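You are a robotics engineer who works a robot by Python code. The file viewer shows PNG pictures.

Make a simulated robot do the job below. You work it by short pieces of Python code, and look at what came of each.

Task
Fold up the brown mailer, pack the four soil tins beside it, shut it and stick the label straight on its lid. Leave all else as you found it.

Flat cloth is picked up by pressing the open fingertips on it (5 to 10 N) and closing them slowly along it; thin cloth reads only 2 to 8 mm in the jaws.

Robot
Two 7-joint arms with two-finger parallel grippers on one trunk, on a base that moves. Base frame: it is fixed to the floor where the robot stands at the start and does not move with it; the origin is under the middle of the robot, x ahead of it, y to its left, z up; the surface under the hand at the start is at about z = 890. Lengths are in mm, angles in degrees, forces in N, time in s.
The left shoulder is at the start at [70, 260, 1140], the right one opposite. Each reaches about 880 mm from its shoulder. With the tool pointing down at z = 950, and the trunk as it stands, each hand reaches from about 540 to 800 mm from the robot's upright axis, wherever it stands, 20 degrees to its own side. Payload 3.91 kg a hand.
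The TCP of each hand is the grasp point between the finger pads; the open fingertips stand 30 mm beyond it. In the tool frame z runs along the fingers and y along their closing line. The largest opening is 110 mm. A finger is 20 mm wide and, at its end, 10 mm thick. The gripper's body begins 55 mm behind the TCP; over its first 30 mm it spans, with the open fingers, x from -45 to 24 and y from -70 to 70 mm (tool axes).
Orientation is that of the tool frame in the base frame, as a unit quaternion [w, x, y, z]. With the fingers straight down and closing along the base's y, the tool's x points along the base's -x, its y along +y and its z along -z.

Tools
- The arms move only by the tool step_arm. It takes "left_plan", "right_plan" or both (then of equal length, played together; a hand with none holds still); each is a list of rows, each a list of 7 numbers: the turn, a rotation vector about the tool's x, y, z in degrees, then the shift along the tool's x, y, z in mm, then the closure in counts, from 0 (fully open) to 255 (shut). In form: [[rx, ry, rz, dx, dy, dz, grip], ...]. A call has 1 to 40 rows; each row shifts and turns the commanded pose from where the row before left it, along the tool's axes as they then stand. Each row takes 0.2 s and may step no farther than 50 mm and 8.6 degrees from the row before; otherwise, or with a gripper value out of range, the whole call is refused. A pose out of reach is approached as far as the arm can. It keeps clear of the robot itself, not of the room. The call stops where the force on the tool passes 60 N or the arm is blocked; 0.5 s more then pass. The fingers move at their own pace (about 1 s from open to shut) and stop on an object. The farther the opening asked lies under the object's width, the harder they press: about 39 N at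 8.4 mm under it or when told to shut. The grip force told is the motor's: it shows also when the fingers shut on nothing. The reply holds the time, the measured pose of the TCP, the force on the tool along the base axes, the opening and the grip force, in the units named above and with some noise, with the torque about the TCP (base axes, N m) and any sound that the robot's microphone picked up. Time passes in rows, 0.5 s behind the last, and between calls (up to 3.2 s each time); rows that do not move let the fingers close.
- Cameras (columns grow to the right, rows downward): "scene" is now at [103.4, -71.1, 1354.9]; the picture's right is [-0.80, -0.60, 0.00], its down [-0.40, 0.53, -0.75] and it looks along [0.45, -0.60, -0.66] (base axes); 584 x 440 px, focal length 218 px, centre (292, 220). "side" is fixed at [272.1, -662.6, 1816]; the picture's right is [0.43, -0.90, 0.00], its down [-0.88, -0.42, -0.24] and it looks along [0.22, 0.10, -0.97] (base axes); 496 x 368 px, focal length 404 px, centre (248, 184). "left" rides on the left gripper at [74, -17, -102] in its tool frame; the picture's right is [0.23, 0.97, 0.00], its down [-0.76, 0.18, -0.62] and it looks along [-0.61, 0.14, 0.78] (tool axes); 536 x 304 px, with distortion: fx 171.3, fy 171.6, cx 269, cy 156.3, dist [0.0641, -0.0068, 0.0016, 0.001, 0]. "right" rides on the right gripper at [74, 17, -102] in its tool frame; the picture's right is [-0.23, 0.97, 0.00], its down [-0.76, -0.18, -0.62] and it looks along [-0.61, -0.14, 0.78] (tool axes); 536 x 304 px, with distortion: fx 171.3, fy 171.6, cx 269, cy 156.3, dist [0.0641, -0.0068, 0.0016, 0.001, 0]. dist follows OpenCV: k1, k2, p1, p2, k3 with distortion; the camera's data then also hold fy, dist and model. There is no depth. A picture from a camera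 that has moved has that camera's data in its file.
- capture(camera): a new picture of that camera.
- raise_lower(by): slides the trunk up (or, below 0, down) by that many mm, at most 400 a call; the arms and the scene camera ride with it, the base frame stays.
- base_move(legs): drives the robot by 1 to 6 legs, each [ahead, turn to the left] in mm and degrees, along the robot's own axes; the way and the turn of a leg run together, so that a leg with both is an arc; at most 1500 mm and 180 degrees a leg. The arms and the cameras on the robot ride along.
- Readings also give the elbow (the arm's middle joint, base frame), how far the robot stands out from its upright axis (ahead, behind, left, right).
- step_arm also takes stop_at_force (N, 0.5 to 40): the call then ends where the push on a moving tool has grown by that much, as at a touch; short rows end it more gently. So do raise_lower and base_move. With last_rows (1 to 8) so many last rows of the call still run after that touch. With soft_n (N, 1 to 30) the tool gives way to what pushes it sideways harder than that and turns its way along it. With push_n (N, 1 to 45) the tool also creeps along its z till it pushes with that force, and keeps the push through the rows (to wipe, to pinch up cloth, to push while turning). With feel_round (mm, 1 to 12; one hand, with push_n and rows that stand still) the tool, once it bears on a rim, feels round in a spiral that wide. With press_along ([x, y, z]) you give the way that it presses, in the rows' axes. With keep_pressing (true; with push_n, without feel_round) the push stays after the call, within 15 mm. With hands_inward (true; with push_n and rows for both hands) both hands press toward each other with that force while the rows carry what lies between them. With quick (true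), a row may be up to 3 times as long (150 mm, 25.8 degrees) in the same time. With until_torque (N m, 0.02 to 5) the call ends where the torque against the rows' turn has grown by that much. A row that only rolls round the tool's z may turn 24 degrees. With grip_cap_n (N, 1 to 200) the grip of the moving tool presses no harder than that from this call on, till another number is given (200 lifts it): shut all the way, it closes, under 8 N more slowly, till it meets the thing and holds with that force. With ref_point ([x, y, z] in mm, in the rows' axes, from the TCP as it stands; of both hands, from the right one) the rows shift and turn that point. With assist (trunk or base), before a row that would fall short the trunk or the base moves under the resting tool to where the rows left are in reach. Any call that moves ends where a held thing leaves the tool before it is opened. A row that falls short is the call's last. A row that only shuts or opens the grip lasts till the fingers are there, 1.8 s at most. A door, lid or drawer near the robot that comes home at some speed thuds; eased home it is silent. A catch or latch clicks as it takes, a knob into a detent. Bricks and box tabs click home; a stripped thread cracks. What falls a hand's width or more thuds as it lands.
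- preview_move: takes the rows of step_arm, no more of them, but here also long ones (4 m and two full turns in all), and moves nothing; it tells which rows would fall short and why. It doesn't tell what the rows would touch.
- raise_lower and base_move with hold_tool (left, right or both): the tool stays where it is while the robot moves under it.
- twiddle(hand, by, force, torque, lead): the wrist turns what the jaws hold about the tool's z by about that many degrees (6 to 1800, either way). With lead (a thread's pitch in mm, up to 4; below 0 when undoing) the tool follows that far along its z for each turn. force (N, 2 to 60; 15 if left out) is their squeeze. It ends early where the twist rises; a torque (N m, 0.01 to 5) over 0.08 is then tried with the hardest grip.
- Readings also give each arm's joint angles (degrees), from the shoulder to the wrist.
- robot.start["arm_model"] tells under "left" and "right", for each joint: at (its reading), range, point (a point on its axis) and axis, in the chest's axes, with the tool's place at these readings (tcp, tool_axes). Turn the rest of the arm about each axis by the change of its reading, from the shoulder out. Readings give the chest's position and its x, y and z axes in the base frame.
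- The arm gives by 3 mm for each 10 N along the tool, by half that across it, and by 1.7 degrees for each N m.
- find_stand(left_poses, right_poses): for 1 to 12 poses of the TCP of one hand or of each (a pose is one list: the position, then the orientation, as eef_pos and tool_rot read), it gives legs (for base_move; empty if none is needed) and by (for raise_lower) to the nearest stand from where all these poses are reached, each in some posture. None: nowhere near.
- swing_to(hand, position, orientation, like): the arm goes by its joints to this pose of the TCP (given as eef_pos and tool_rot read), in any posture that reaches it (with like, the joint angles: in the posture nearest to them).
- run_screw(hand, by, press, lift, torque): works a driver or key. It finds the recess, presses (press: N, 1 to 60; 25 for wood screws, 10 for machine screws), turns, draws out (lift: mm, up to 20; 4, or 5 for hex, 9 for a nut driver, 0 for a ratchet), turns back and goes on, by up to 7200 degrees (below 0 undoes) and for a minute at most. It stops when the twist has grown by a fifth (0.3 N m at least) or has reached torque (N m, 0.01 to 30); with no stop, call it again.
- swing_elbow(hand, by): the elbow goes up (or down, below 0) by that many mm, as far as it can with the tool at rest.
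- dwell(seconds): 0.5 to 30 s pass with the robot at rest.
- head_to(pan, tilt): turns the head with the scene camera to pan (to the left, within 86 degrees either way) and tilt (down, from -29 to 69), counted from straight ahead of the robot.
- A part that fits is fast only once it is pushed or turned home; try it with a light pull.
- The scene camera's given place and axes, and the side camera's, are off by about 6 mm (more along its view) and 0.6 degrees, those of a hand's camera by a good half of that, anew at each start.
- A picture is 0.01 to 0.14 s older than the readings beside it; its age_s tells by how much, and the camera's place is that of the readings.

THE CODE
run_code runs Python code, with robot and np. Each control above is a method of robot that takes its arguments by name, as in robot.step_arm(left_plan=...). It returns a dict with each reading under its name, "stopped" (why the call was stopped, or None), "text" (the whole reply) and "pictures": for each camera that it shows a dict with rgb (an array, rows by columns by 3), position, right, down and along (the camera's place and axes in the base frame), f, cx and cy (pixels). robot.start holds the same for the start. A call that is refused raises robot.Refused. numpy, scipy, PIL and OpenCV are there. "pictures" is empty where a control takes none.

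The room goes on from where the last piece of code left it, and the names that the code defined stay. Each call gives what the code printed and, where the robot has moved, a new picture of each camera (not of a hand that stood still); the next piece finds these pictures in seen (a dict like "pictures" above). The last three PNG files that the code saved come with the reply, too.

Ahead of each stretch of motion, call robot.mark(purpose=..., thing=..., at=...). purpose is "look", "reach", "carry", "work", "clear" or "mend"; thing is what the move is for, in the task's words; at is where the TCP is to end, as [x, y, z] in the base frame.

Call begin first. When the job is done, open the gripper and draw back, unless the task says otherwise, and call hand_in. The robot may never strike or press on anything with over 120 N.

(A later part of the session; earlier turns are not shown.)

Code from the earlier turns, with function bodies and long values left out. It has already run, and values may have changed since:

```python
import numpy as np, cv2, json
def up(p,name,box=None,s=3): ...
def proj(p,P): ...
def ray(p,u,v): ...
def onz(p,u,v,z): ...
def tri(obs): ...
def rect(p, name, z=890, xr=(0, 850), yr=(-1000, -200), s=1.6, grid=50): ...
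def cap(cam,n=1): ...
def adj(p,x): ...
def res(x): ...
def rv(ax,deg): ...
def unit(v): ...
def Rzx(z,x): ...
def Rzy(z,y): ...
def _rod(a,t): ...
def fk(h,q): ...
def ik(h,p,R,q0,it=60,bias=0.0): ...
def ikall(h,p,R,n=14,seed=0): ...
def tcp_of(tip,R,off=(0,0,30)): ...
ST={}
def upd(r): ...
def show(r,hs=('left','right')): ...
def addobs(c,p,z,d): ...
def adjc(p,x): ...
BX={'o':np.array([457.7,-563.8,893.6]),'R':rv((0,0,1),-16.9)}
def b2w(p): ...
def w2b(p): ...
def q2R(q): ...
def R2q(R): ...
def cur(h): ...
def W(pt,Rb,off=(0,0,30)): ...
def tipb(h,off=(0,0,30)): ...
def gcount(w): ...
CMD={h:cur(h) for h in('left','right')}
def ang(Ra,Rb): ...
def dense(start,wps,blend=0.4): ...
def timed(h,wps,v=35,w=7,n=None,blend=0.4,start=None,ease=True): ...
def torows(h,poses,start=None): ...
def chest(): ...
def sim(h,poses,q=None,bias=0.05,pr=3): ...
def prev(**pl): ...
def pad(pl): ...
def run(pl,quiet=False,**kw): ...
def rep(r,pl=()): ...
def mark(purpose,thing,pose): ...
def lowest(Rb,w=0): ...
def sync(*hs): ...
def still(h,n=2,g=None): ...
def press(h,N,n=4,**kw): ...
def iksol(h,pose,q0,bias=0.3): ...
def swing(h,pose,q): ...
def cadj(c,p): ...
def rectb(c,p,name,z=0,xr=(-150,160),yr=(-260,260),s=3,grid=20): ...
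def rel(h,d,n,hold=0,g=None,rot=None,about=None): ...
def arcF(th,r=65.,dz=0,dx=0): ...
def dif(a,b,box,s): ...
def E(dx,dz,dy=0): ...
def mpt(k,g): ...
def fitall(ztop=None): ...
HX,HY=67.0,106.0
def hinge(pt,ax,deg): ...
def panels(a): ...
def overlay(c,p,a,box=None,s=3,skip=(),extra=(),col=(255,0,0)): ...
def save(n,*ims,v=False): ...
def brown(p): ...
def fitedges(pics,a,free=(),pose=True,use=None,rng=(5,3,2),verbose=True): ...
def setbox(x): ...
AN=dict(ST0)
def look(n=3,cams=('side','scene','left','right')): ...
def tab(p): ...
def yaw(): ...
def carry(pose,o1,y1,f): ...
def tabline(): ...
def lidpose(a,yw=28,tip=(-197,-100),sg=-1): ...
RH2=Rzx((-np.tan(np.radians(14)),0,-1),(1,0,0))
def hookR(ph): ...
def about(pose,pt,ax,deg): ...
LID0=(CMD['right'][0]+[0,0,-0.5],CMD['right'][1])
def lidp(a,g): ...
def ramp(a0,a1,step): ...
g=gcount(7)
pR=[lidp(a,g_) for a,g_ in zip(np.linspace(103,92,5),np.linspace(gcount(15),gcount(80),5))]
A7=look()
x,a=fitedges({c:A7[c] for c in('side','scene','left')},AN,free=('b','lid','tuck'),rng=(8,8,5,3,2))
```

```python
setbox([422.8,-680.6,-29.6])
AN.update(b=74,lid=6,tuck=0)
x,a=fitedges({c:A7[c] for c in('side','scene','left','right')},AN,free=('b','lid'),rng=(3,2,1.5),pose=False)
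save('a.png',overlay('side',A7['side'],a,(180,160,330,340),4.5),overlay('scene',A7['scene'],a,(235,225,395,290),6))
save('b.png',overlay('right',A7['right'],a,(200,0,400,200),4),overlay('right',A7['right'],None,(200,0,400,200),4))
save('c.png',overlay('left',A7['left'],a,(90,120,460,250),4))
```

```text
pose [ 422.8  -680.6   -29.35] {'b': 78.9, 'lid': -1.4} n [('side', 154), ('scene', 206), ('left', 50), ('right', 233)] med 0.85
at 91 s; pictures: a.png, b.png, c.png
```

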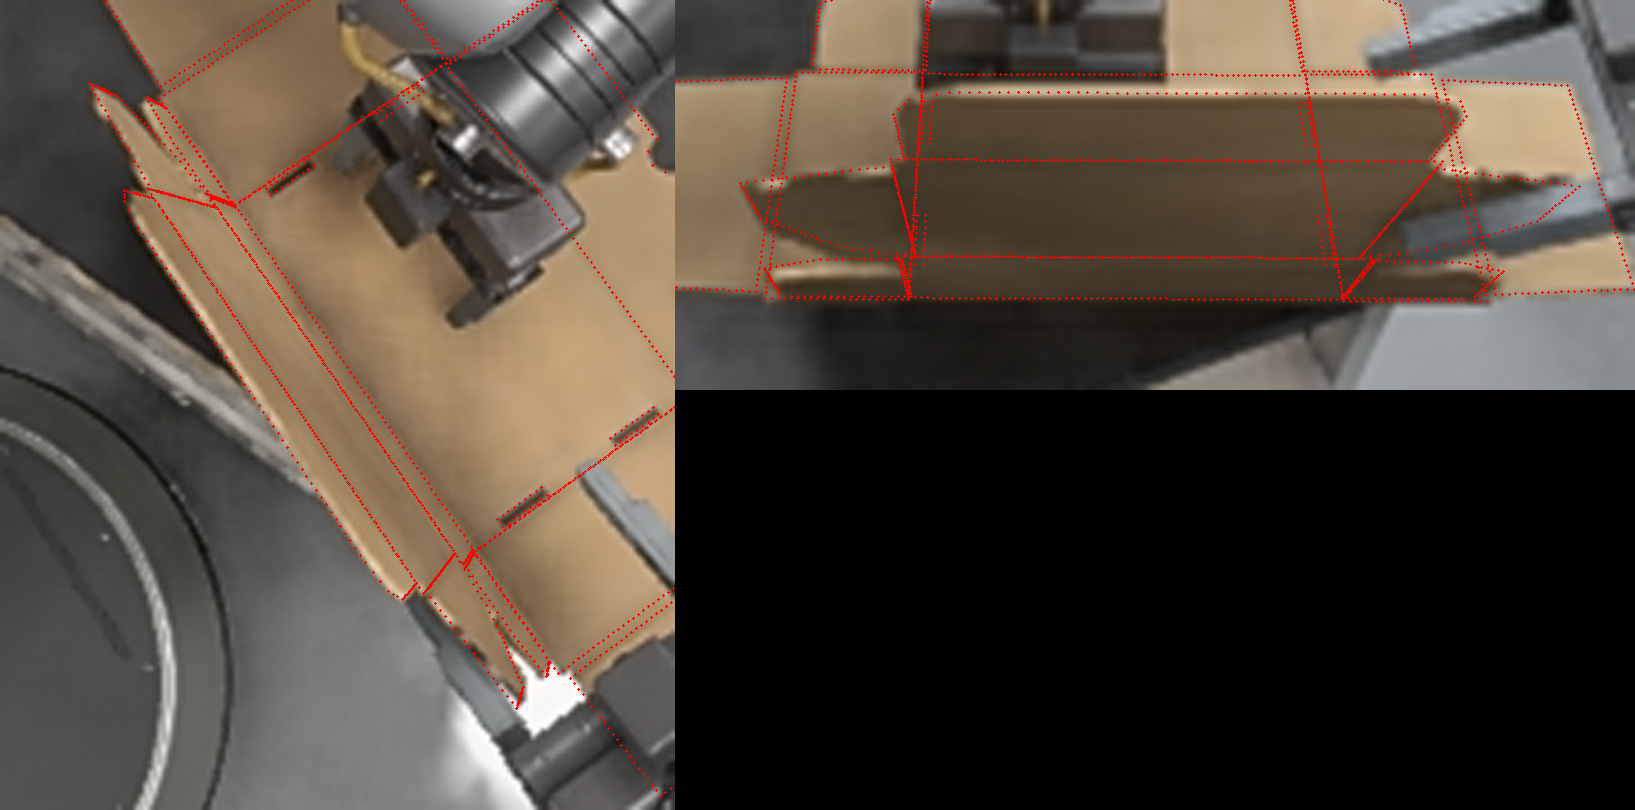

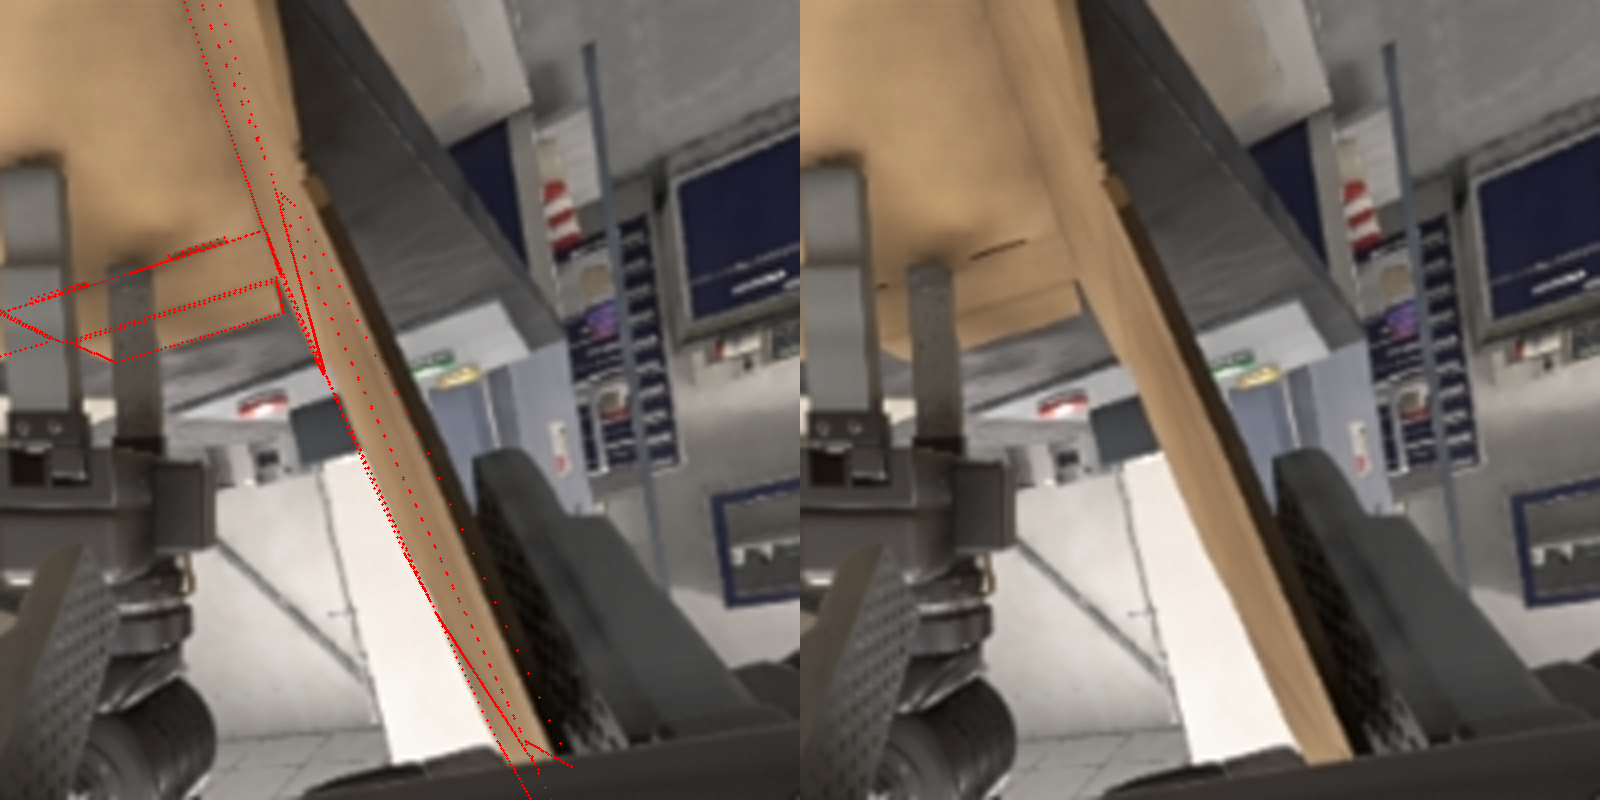

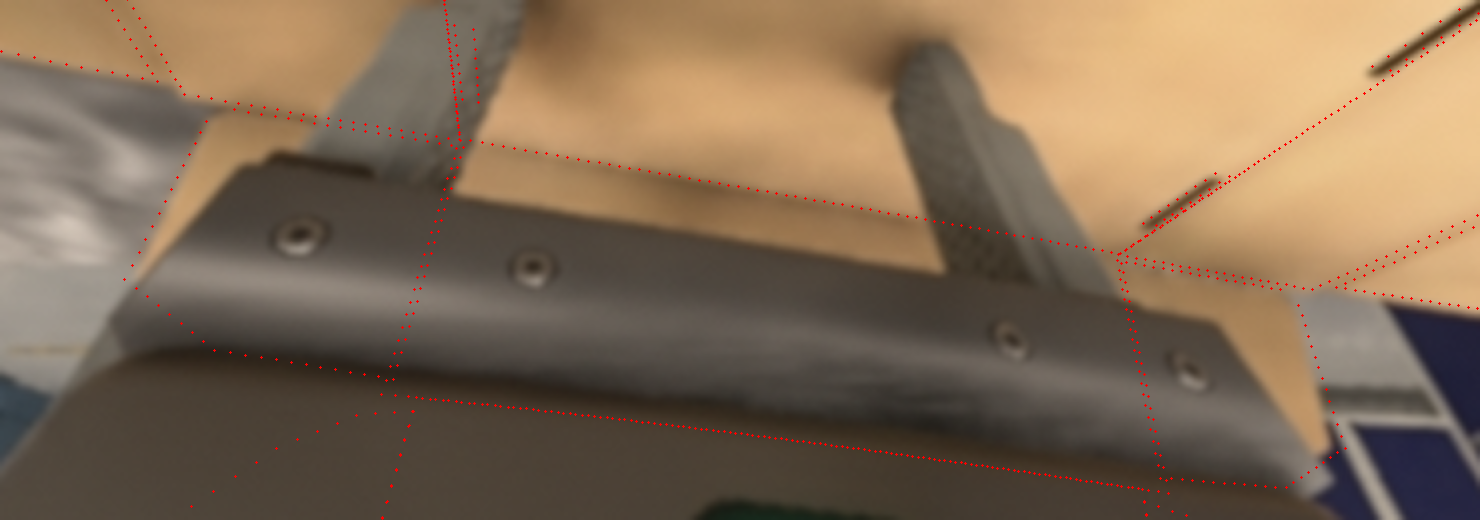

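```python
pR=[lidp(a,gcount(80)) for a in ramp(92,76,5)]
r=run({'right':pR+[pR[-1]]*3})
A7=look()
for b0 in(62,70,77):
    AN.update(b=b0,lid=0,tuck=0)
    x,a=fitedges({c:A7[c] for c in('side','scene','left','right')},AN,free=('b','lid'),rng=(3,2,1.5),pose=False)
save('b.png',overlay('right',A7['right'],None,(150,0,450,220),4))
```

```text
t=93.1 stop=None ["right joints allow a turn about the tool's z of: [120.0, -210.0]", 'stops so far: 1, the hardest at 116 N']
  left tip [-4.8 41.5  3.1] F [ 0.6 -0.9  6.3] T [-0.   -0.04  0.1 ] w 87.9 g 0.0 q [  91   -6 -115   72  -68   22  -10] elb [-40. 241. 382.] 
  right tip [-100.7  -98.6  129.2] F [-0.4  0.  -0.6] T [ 0.03 -0.01 -0.01] w 79.7 g 0.2 q [  83   67 -112  132  -13    8   46] elb [-246. -547.  357.]  err [-1.2 -0.1  1. ] 0.2deg
pose [ 422.8 -680.6  -29.6] {'b': 56.6, 'lid': 8.7} n [('side', 202), ('scene', 513), ('left', 25), ('right', 119)] med 0.86
pose [ 422.8  -680.6   -29.33] {'b': 66.5, 'lid': 5.0} n [('side', 130), ('scene', 189), ('left', 43), ('right', 142)] med 1.05
pose [ 422.8 -680.6  -29.3] {'b': 66.9, 'lid': 16.3} n [('side', 136), ('scene', 198), ('left', 42), ('right', 127)] med 0.99
at 93 s; pictures: scene, right, side, b.png
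```

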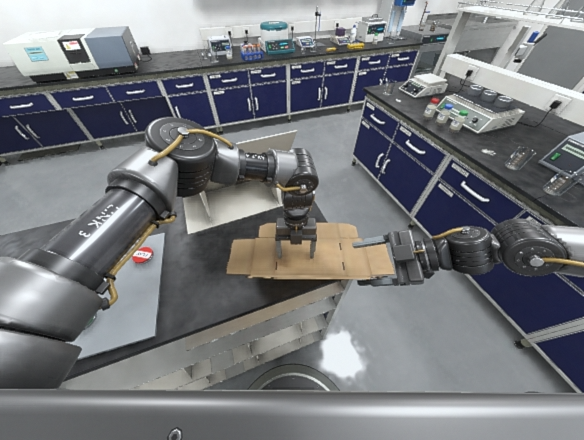

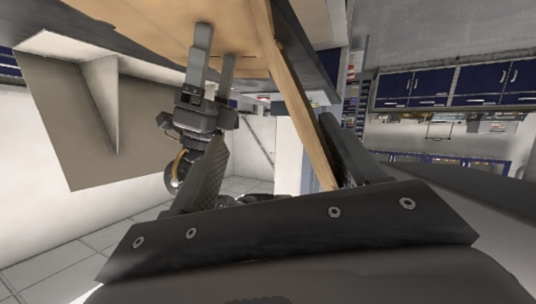

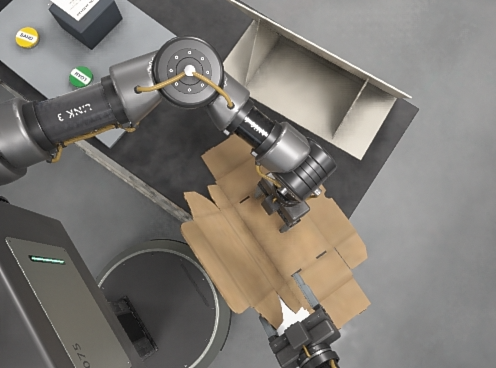

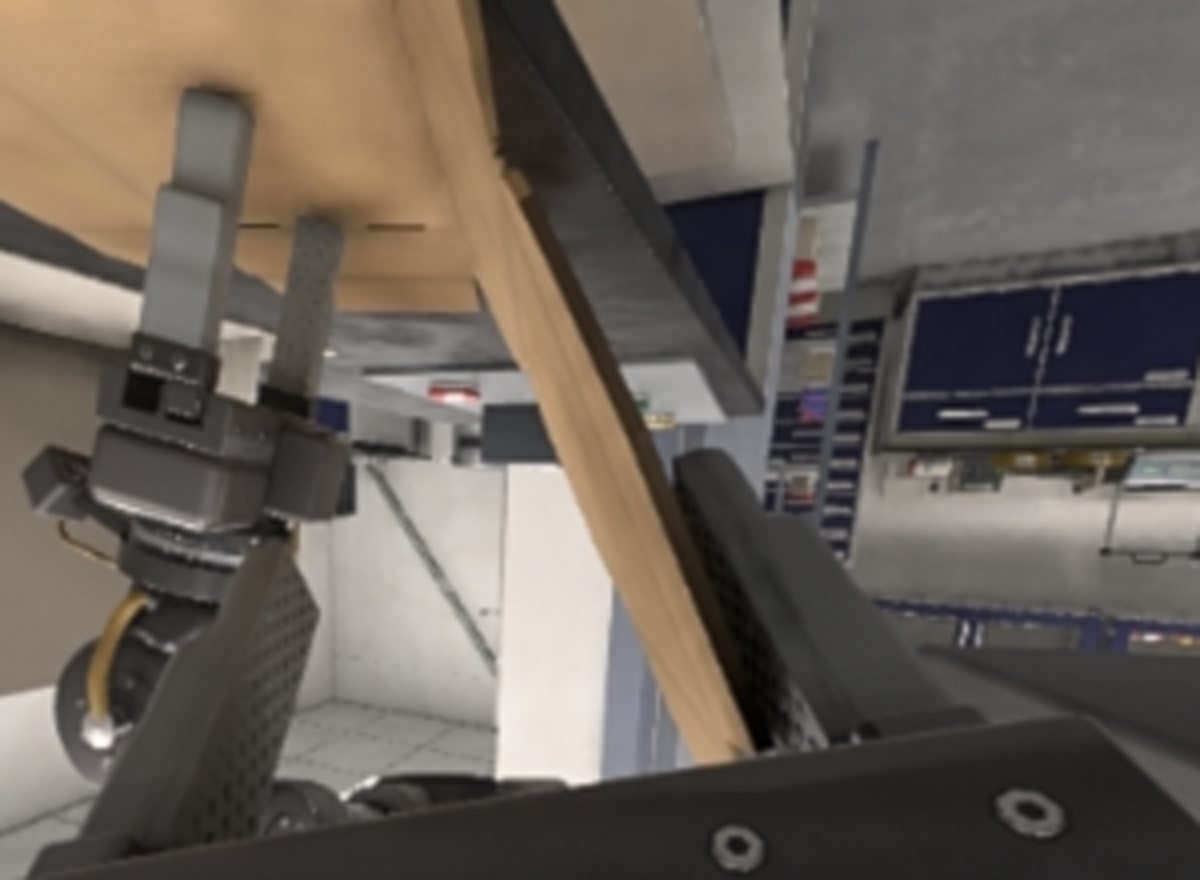

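```python
def meanF(h='right',s=2):
    r=robot.dwell(seconds=s);upd(r)
    F=BX['R'].T@np.array(r[h+'_ft_force']);T=BX['R'].T@np.array(r[h+'_wrist_torque']);return F,T
def momY(h,F,T,pt):
    p=w2b(cur(h)[0])-np.array(pt);return (np.cross(p/1000,F)+T)
for i in range(2):
    F,T=meanF('right',2);print(F.round(2),T.round(3),momY('right',F,T,(-HX,0,0)).round(3), (BX['R'].T@np.array(ST['left_ft_force'])).round(2))
B7=cap('right',2)
save('b.png',dif(A7['right'],B7,(150,0,450,220),3))
```

```text
[-0.15 -0.55  0.5 ] [-0.046  0.02  -0.03 ] [-0.03   0.017 -0.029] [ 1.28 -0.42  7.4 ]
[-0.89 -0.05 -1.  ] [-0.032  0.016 -0.07 ] [ 0.1   -0.149 -0.18 ] [ 1.39 -0.82  6.9 ]
at 97 s; pictures: scene, side, b.png
```

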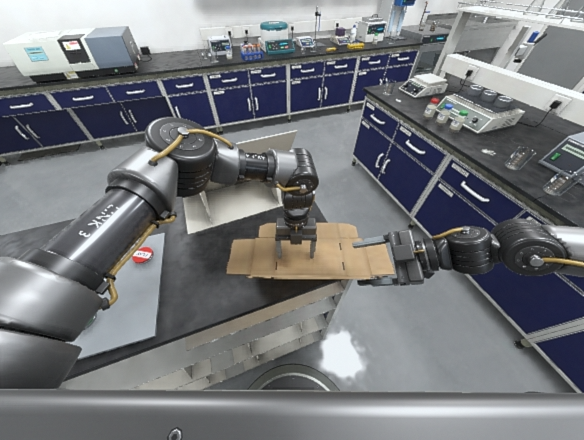

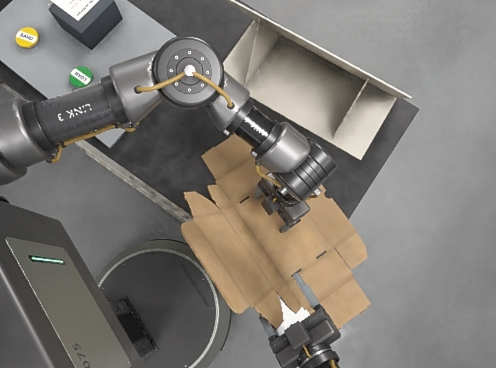

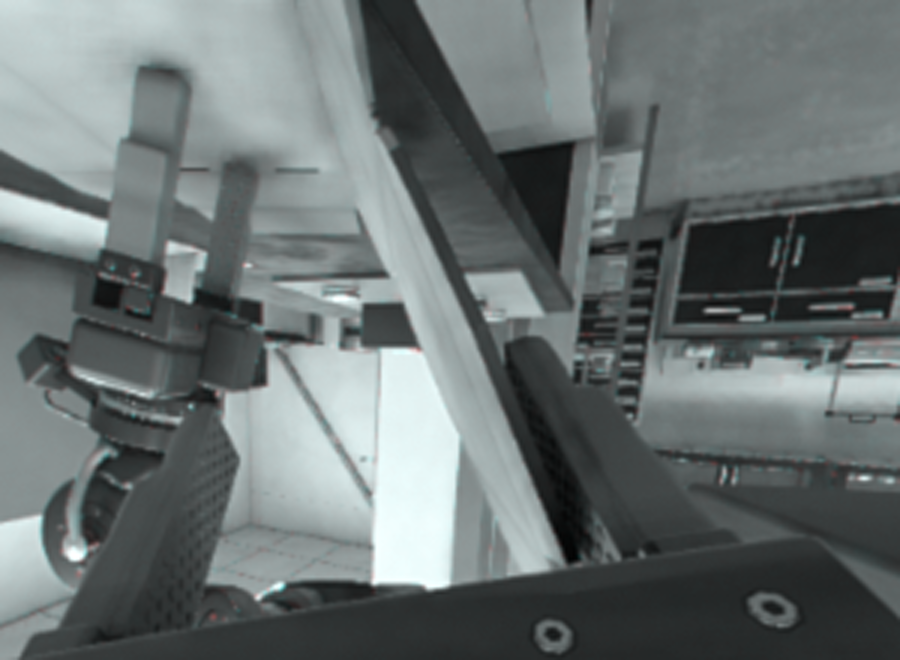

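```python
mark('look','brown mailer back wall',lidp(50,0))
pR=[lidp(a,gcount(80)) for a in ramp(76,50,5)]
prev(right=pR)
r=run({'right':pR+[pR[-1]]*3})
B8=look()
save('b.png',overlay('right',B8['right'],None,(150,0,450,220),4))
```

```text
every row is in reach
t=99.4 stop=None ["right joints allow a turn about the tool's z of: [170.0, -170.0]", 'stops so far: 1, the hardest at 116 N']
  left tip [-4.8 41.5  3.1] F [ 0.  -0.7  7.6] T [ 0.01 -0.03  0.1 ] w 87.9 g 0.1 q [  91   -6 -115   72  -68   22  -10] elb [-40. 241. 382.] 
  right tip [-153.   -99.3  102.8] F [-0.5 -0.2 -0.3] T [0.   0.   0.02] w 79.8 g 0.1 q [  64   72 -115  141    7   -5    2] elb [-296. -563.  316.]  err [-0.2 -0.8  1.8] 0.4deg
at 99 s; pictures: scene, right, side, b.png
```

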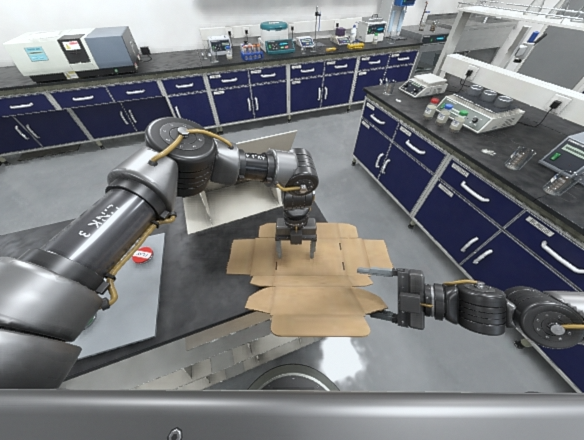

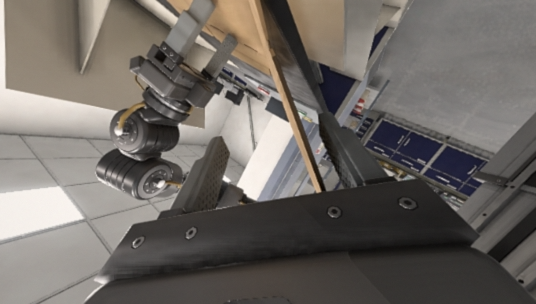

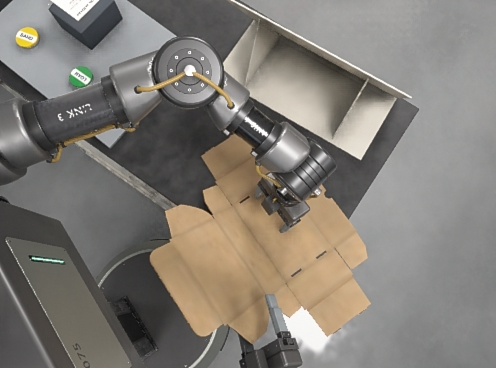

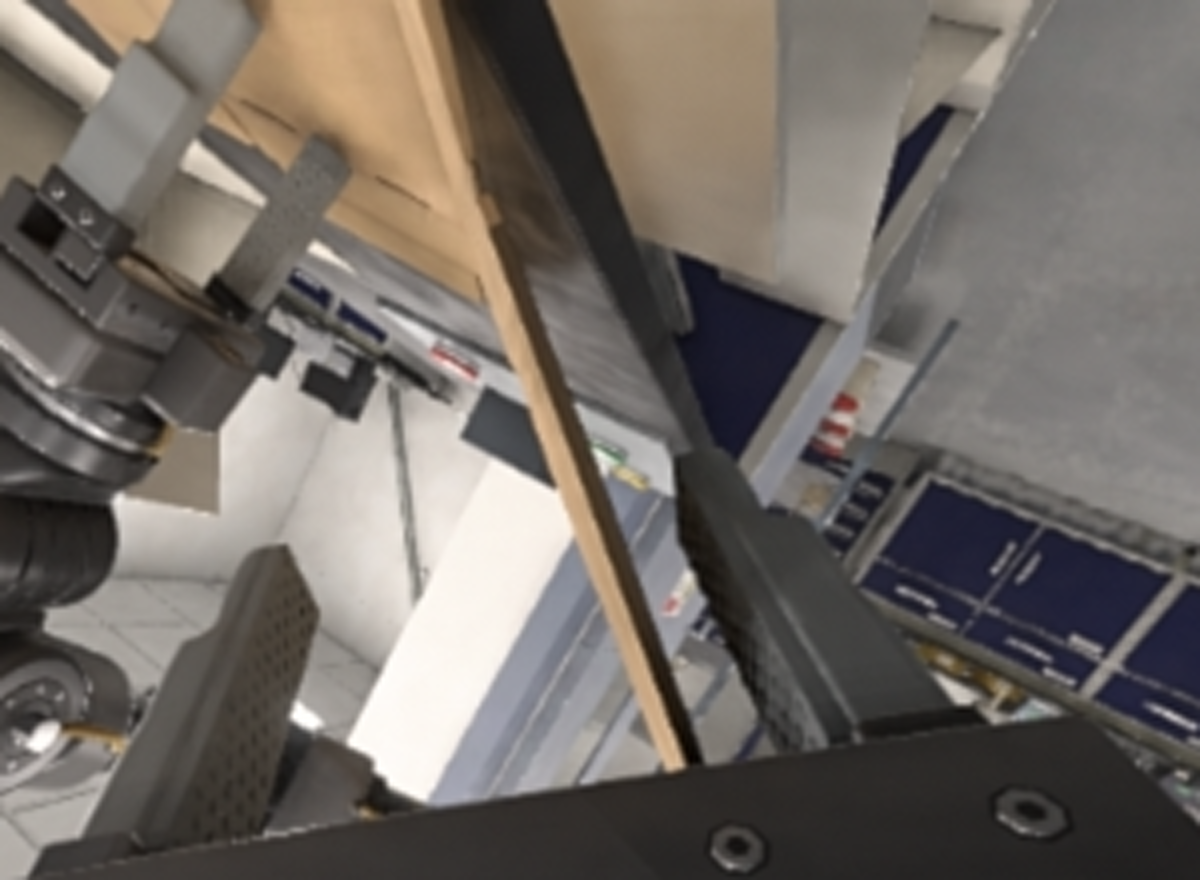

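```python
AN.update(b=41,lid=0,tuck=0)
x,a=fitedges({c:B8[c] for c in('side','scene')},AN,free=('b','lid','tuck'),rng=(5,3,2,1.5))
r=robot.dwell(seconds=4);upd(r)
B9=look()
x,a=fitedges({c:B9[c] for c in('side','scene')},a,free=('b','lid','tuck'),rng=(5,3,2,1.5))
save('a.png',overlay('side',B9['side'],a,(130,120,400,368),3),overlay('scene',B9['scene'],a,(210,205,430,360),3.6))
save('b.png',dif(B8['right'],B9['right'],(150,0,450,220),3))
```

```text
pose [ 423.14 -680.94  -29.44] {'b': 41.1, 'lid': -1.6, 'tuck': 1.8} n [('side', 256), ('scene', 289)] med 0.47
pose [ 423.13 -680.9   -29.44] {'b': 41.2, 'lid': -1.8, 'tuck': 2.2} n [('side', 254), ('scene', 289)] med 0.45
at 103 s; pictures: scene, side, a.png, b.png
```

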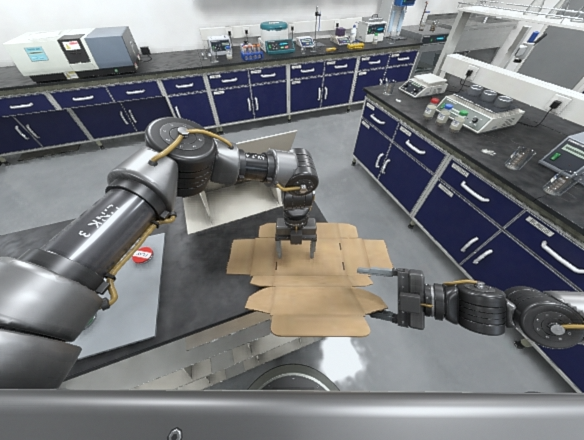

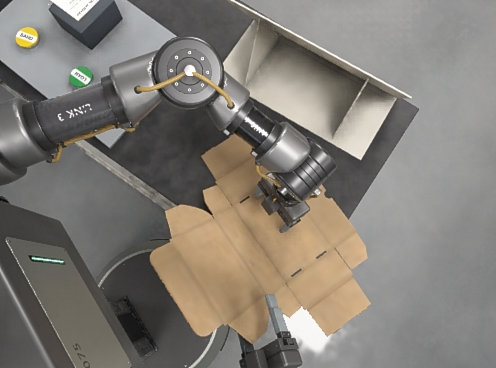

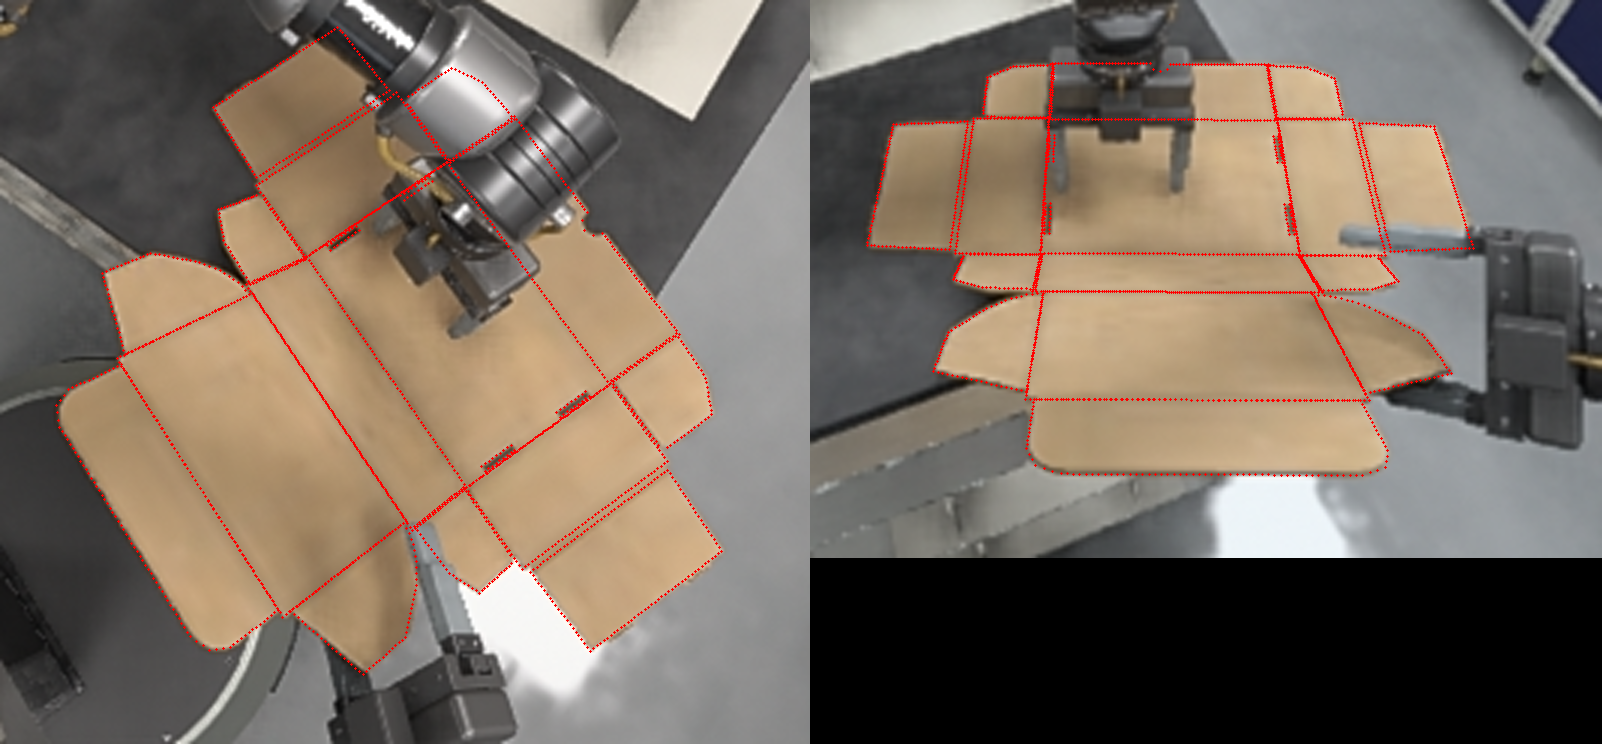

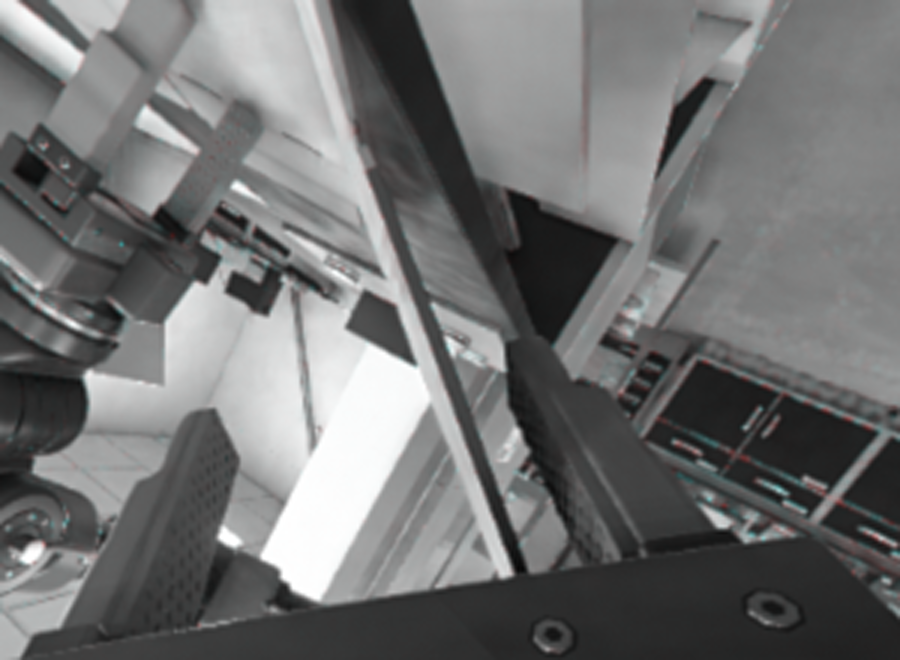

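```python
setbox(x);AN.update(a)
RLH=Rzx((0,0,-1),(0,1,0))
up1=(cur('left')[0]+BX['R']@np.array([0,25,45.]),CMD['left'][1])
pL=timed('left',[up1,W((0,200,45),Rzx((-0.05,0,-1),(0.3,1,0))),W((0,226,7),RLH)+(gcount(80),)],v=25,w=8)
print(len(pL));sim('left',pL,pr=4)
g=gcount(7)
pR=[lidp(45,gcount(50)),lidp(42,gcount(20)),lidp(43,g)]+[lidp(a_,g) for a_ in ramp(43,148,6)]
sim('right',pR,pr=3)
prev(left=pL);prev(right=pR);
```

```text
15
0 [  92   -6 -115   74  -69   22  -10] err 0.0 marg 15 elbow [-39. 244. 388.] wr [ 38.  41. 299.]
4 [  96    6 -111   89  -69   17   13] err 0.0 marg 15 elbow [-34. 318. 417.] wr [ 30. 106. 340.]
8 [  97   15 -111   99  -69    9   45] err 0.0 marg 15 elbow [-40. 378. 420.] wr [ 17. 165. 342.]
12 [  95   22 -113  105  -68    0   75] err 0.0 marg 16 elbow [-50. 424. 409.] wr [  6. 214. 322.]
14 [  93   24 -114  106  -67   -3   81] err 0.0 marg 17 elbow [-53. 435. 395.] wr [  4. 227. 304.]
0 [  57   73 -113  141   11   -5   -7] err 0.0 marg 3 elbow [-308. -561.  301.] wr [-259. -362.  189.]
3 [  51   73 -106  141    8   -5   -7] err 0.0 marg 3 elbow [-317. -562.  295.] wr [-259. -362.  188.]
6 [ 61  72 -98 139  -9  -2  23] err 0.0 marg 5 elbow [-295. -560.  315.] wr [-201. -361.  237.]
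9 [ 69  67 -92 131 -23   9  48] err 0.0 marg 13 elbow [-257. -547.  326.] wr [-135. -354.  274.]
12 [ 72  61 -88 118 -32  24  64] err 0.0 marg 26 elbow [-216. -524.  325.] wr [ -68. -347.  286.]
15 [ 73  52 -88 101 -40  39  72] err 0.0 marg 43 elbow [-173. -490.  317.] wr [  -0. -337.  276.]
18 [ 74  42 -91  81 -48  55  75] err 0.0 marg 36 elbow [-129. -442.  306.] wr [  64. -323.  248.]
21 [  76   30 -103   58  -52   74   75] err 0.0 marg 32 elbow [ -88. -376.  299.] wr [ 114. -301.  207.]
22 [  76   29 -105   56  -51   77   76] err 0.0 marg 33 elbow [ -85. -368.  297.] wr [ 117. -298.  201.]
every row is in reach
every row is in reach
at 103 s; pictures: scene, side
```

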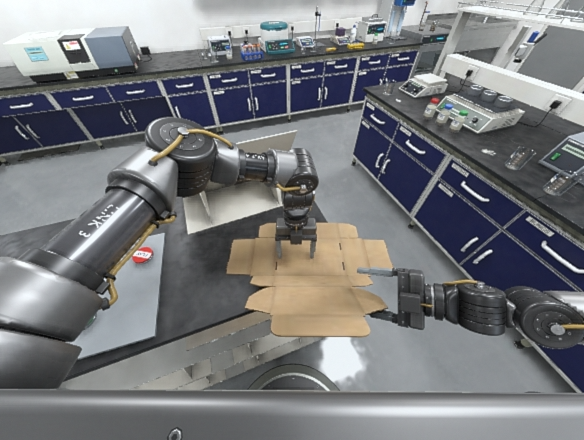

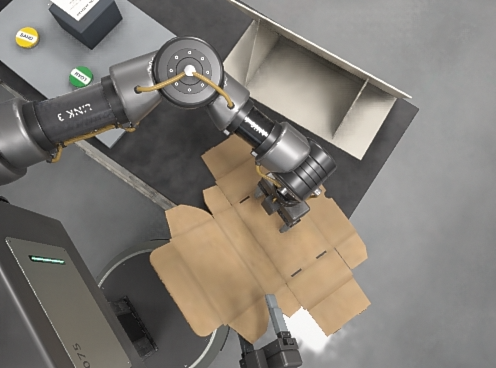

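```python
def press(h,N,n=4,**kw):
    d=[float(x) for x in cur(h)[1].T@np.array([0,0,-1.])]
    r=run({h:still(h,n)},push_n=N,press_along=d,keep_pressing=True,**kw);CMD[h]=(CMD[h][0]-[0,0,0.3*N],CMD[h][1]);return r
mark('reach','brown mailer',pL[-1])
r=run({'left':pL},quiet=True)
r=press('left',9,n=4)
mark('work','brown mailer back wall',pR[-1])
r=run({'right':pR+[pR[-1]]*3})
A7=look()
AN.update(b=138,lid=15,tuck=0)
x,a=fitedges({c:A7[c] for c in('side','scene','left')},AN,free=('b','lid'),rng=(5,3,2,1.5))
save('a.png',overlay('side',A7['side'],a,(130,120,400,368),3),overlay('scene',A7['scene'],a,(210,160,430,320),3.6))
save('b.png',overlay('right',A7['right'],a,None,2.5),overlay('left',A7['left'],a,None,2.5),v=True)
```

```text
t=108.1 stop=None ["left joints allow a turn about the tool's z of: [260.0, -90.0]", 'stops so far: 1, the hardest at 116 N']
  left tip [  1.5 225.7   0.9] F [-1.   2.3  9.6] T [ 0.05  0.1  -0.02] w 80.2 g 0.0 q [  91   24 -112  105  -69   -5   80] elb [-54. 437. 383.]  err [ 1.6 -0.2 -6.1] 0.4deg
  right tip [-153.8  -98.6  102.5] F [-0.  -0.4  0.3] T [-0.02 -0.    0.  ] w 79.8 g 0.0 q [  64   72 -115  140    7   -5    2] elb [-298. -562.  316.] 
t=113.7 stop=None ["right joints allow a turn about the tool's z of: [130.0, -360.0]", 'stops so far: 1, the hardest at 116 N']
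  left tip [  1.7 225.3   0.9] F [-0.6 -0.1  8.6] T [-0.    0.1   0.14] w 80.2 g 0.0 q [  90   24 -112  104  -69   -5   80] elb [-54. 437. 383.] 
  right tip [ 45.8 -99.4  75.1] F [-0.  -0.9  3.3] T [0.09 0.07 0.  ] w 10.5 g 1.5 q [  77   31 -110   60  -32   77   92] elb [ -88. -385.  307.]  err [ 0.1 -1.4  4.3] 0.7deg
pose [ 423.5  -682.4   -28.83] {'b': 141.1, 'lid': 9.6} n [('side', 270), ('scene', 266), ('left', 19)] med 0.56
at 114 s; pictures: scene, right, left, side, a.png, b.png
```

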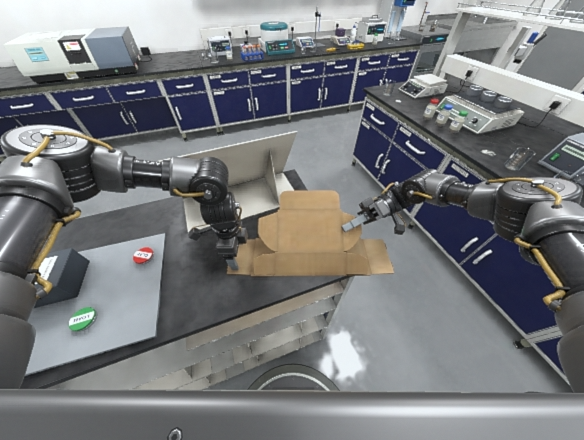

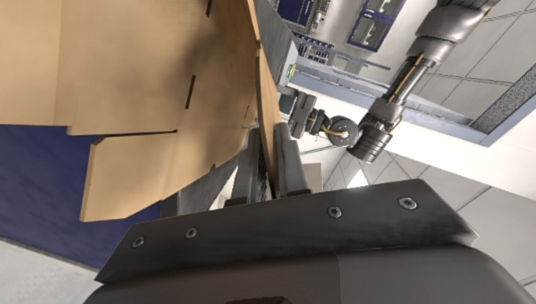

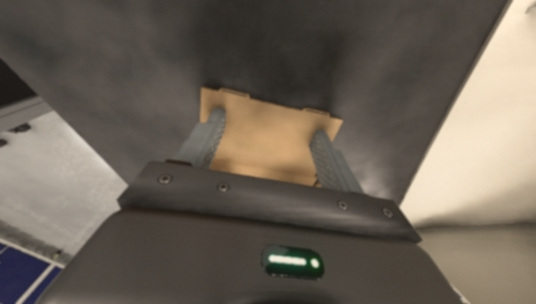

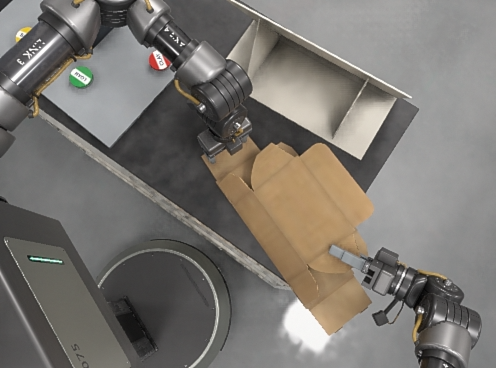

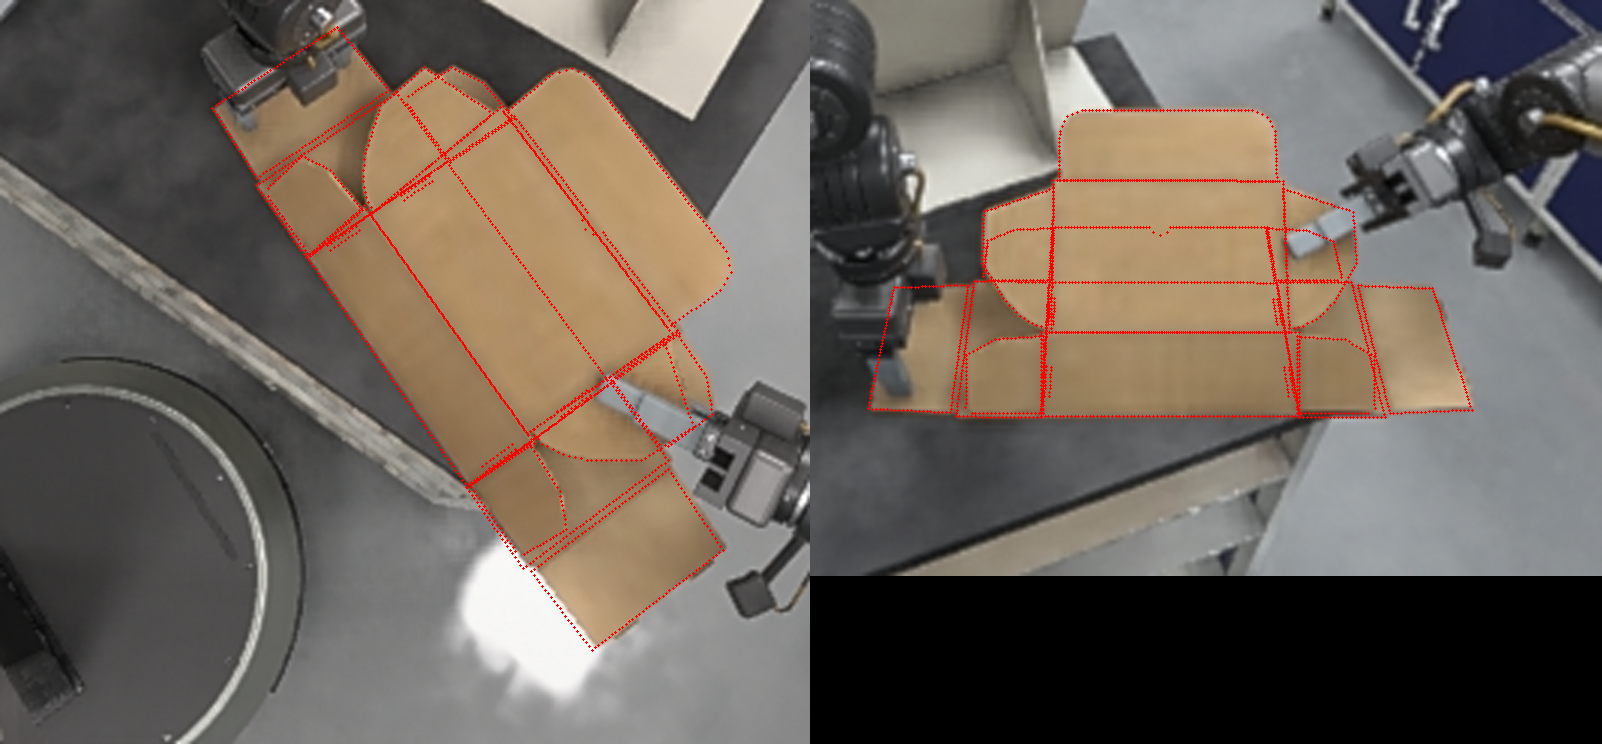

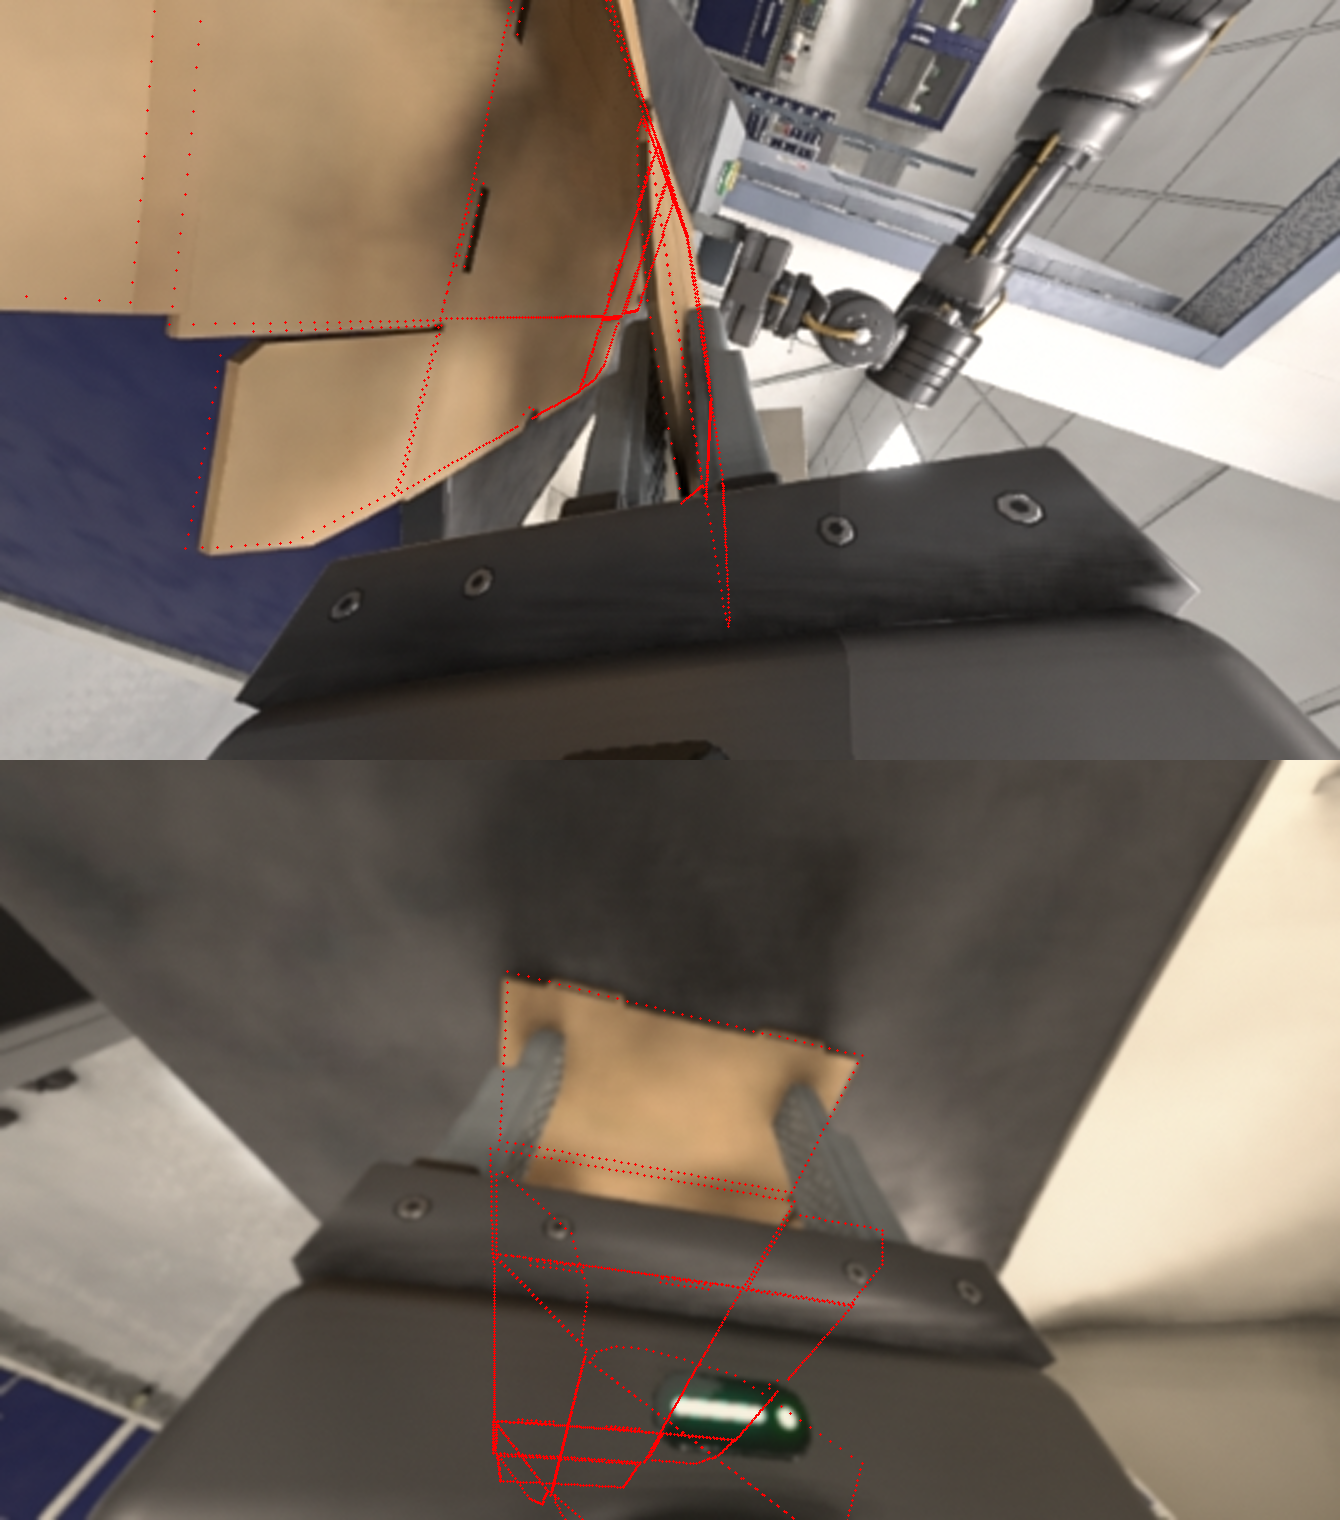

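```python
setbox(x);AN.update(a)
Ms=[]
for i in range(8):
    F,T=meanF('right',0.5);Ms.append(momY('right',F,T,(-HX,0,0))[1]);print(F.round(1),T.round(2),round(Ms[-1],2),ST['right_gripper_width'],ST['right_gripper_force'],ST['t'])
print(np.mean(Ms),np.std(Ms))
```

```text
[0.  1.8 2. ] [0.05 0.05 0.  ] -0.19 10.5 1.2 114.2
[-0.   0.4  3.4] [0.09 0.07 0.  ] -0.35 13.9 1.0 114.8
[0.2 0.  3.6] [ 0.01  0.05 -0.01] -0.38 9.7 1.9 115.4
[-0.2  0.2  2.7] [0.07 0.02 0.  ] -0.33 9.1 1.3 115.9
[-0.8  0.9  1.2] [ 0.04  0.02 -0.01] -0.2 9.1 1.2 116.4
[-0.   0.7  3. ] [0.06 0.04 0.01] -0.32 7.5 1.1 117.0
[-0.   0.9  2.3] [0.07 0.1  0.  ] -0.19 7.5 1.2 117.5
[0.1 0.  3. ] [ 0.1   0.08 -0.02] -0.28 7.5 1.3 118.0
-0.2800086636495105 0.07349226927862357
at 118 s; pictures: scene, side
```

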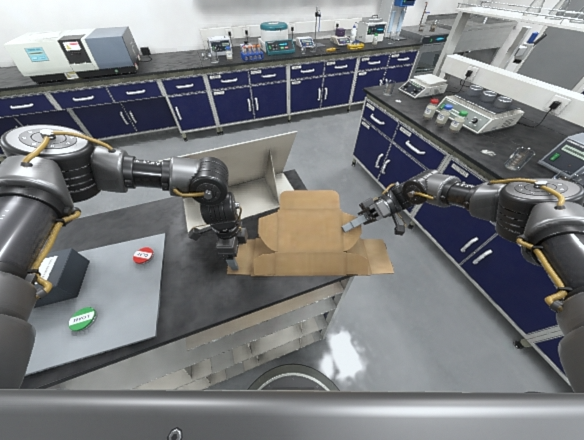

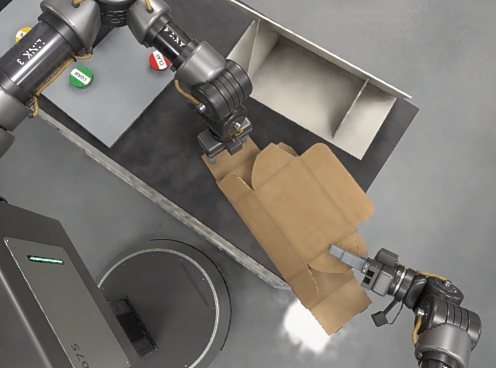

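```python
aa=ramp(148,85,6);gs=np.interp(aa,[85,105,148],[gcount(90),gcount(90),gcount(12)])
pR=[lidp(a_,g_) for a_,g_ in zip(aa,gs)]
mark('work','brown mailer back wall',pR[-1])
r=run({'right':pR+[pR[-1]]*2})
B8=look()
save('b.png',overlay('right',B8['right'],None,(150,0,450,220),4))
for b0 in(66,75,85):
    AN.update(b=b0,lid=2,tuck=0)
    x,a=fitedges({c:B8[c] for c in('side','scene','right')},AN,free=('b','lid'),rng=(3,2,1.5),pose=False)
```

```text
t=121.0 stop=None ["right joints allow a turn about the tool's z of: [110.0, -230.0]", 'stops so far: 1, the hardest at 116 N']
  left tip [  3.1 226.5   0.9] F [ 0.9 -1.3  9.2] T [-0.01  0.12  0.16] w 80.2 g 0.2 q [  91   24 -112  105  -69   -5   80] elb [-51. 440. 384.] 
  right tip [-79.4 -94.3 137.1] F [ 0.1 -0.3  0. ] T [ 0.01 -0.   -0.03] w 90.8 g 0.0 q [  87   63 -111  126  -18   15   57] elb [-229. -531.  367.]  err [-0.1  0.3  2.7] 0.2deg
pose [ 426.66 -682.41  -28.83] {'b': 64.2, 'lid': -0.2} n [('side', 139), ('scene', 159), ('right', 84)] med 0.66
pose [ 426.75 -682.41  -28.98] {'b': 75.8, 'lid': 1.1} n [('side', 180), ('scene', 129), ('right', 121)] med 0.59
pose [ 426.76 -682.4   -29.01] {'b': 80.7, 'lid': 8.8} n [('side', 139), ('scene', 160), ('right', 78)] med 0.61
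at 121 s; pictures: scene, right, side, b.png
```

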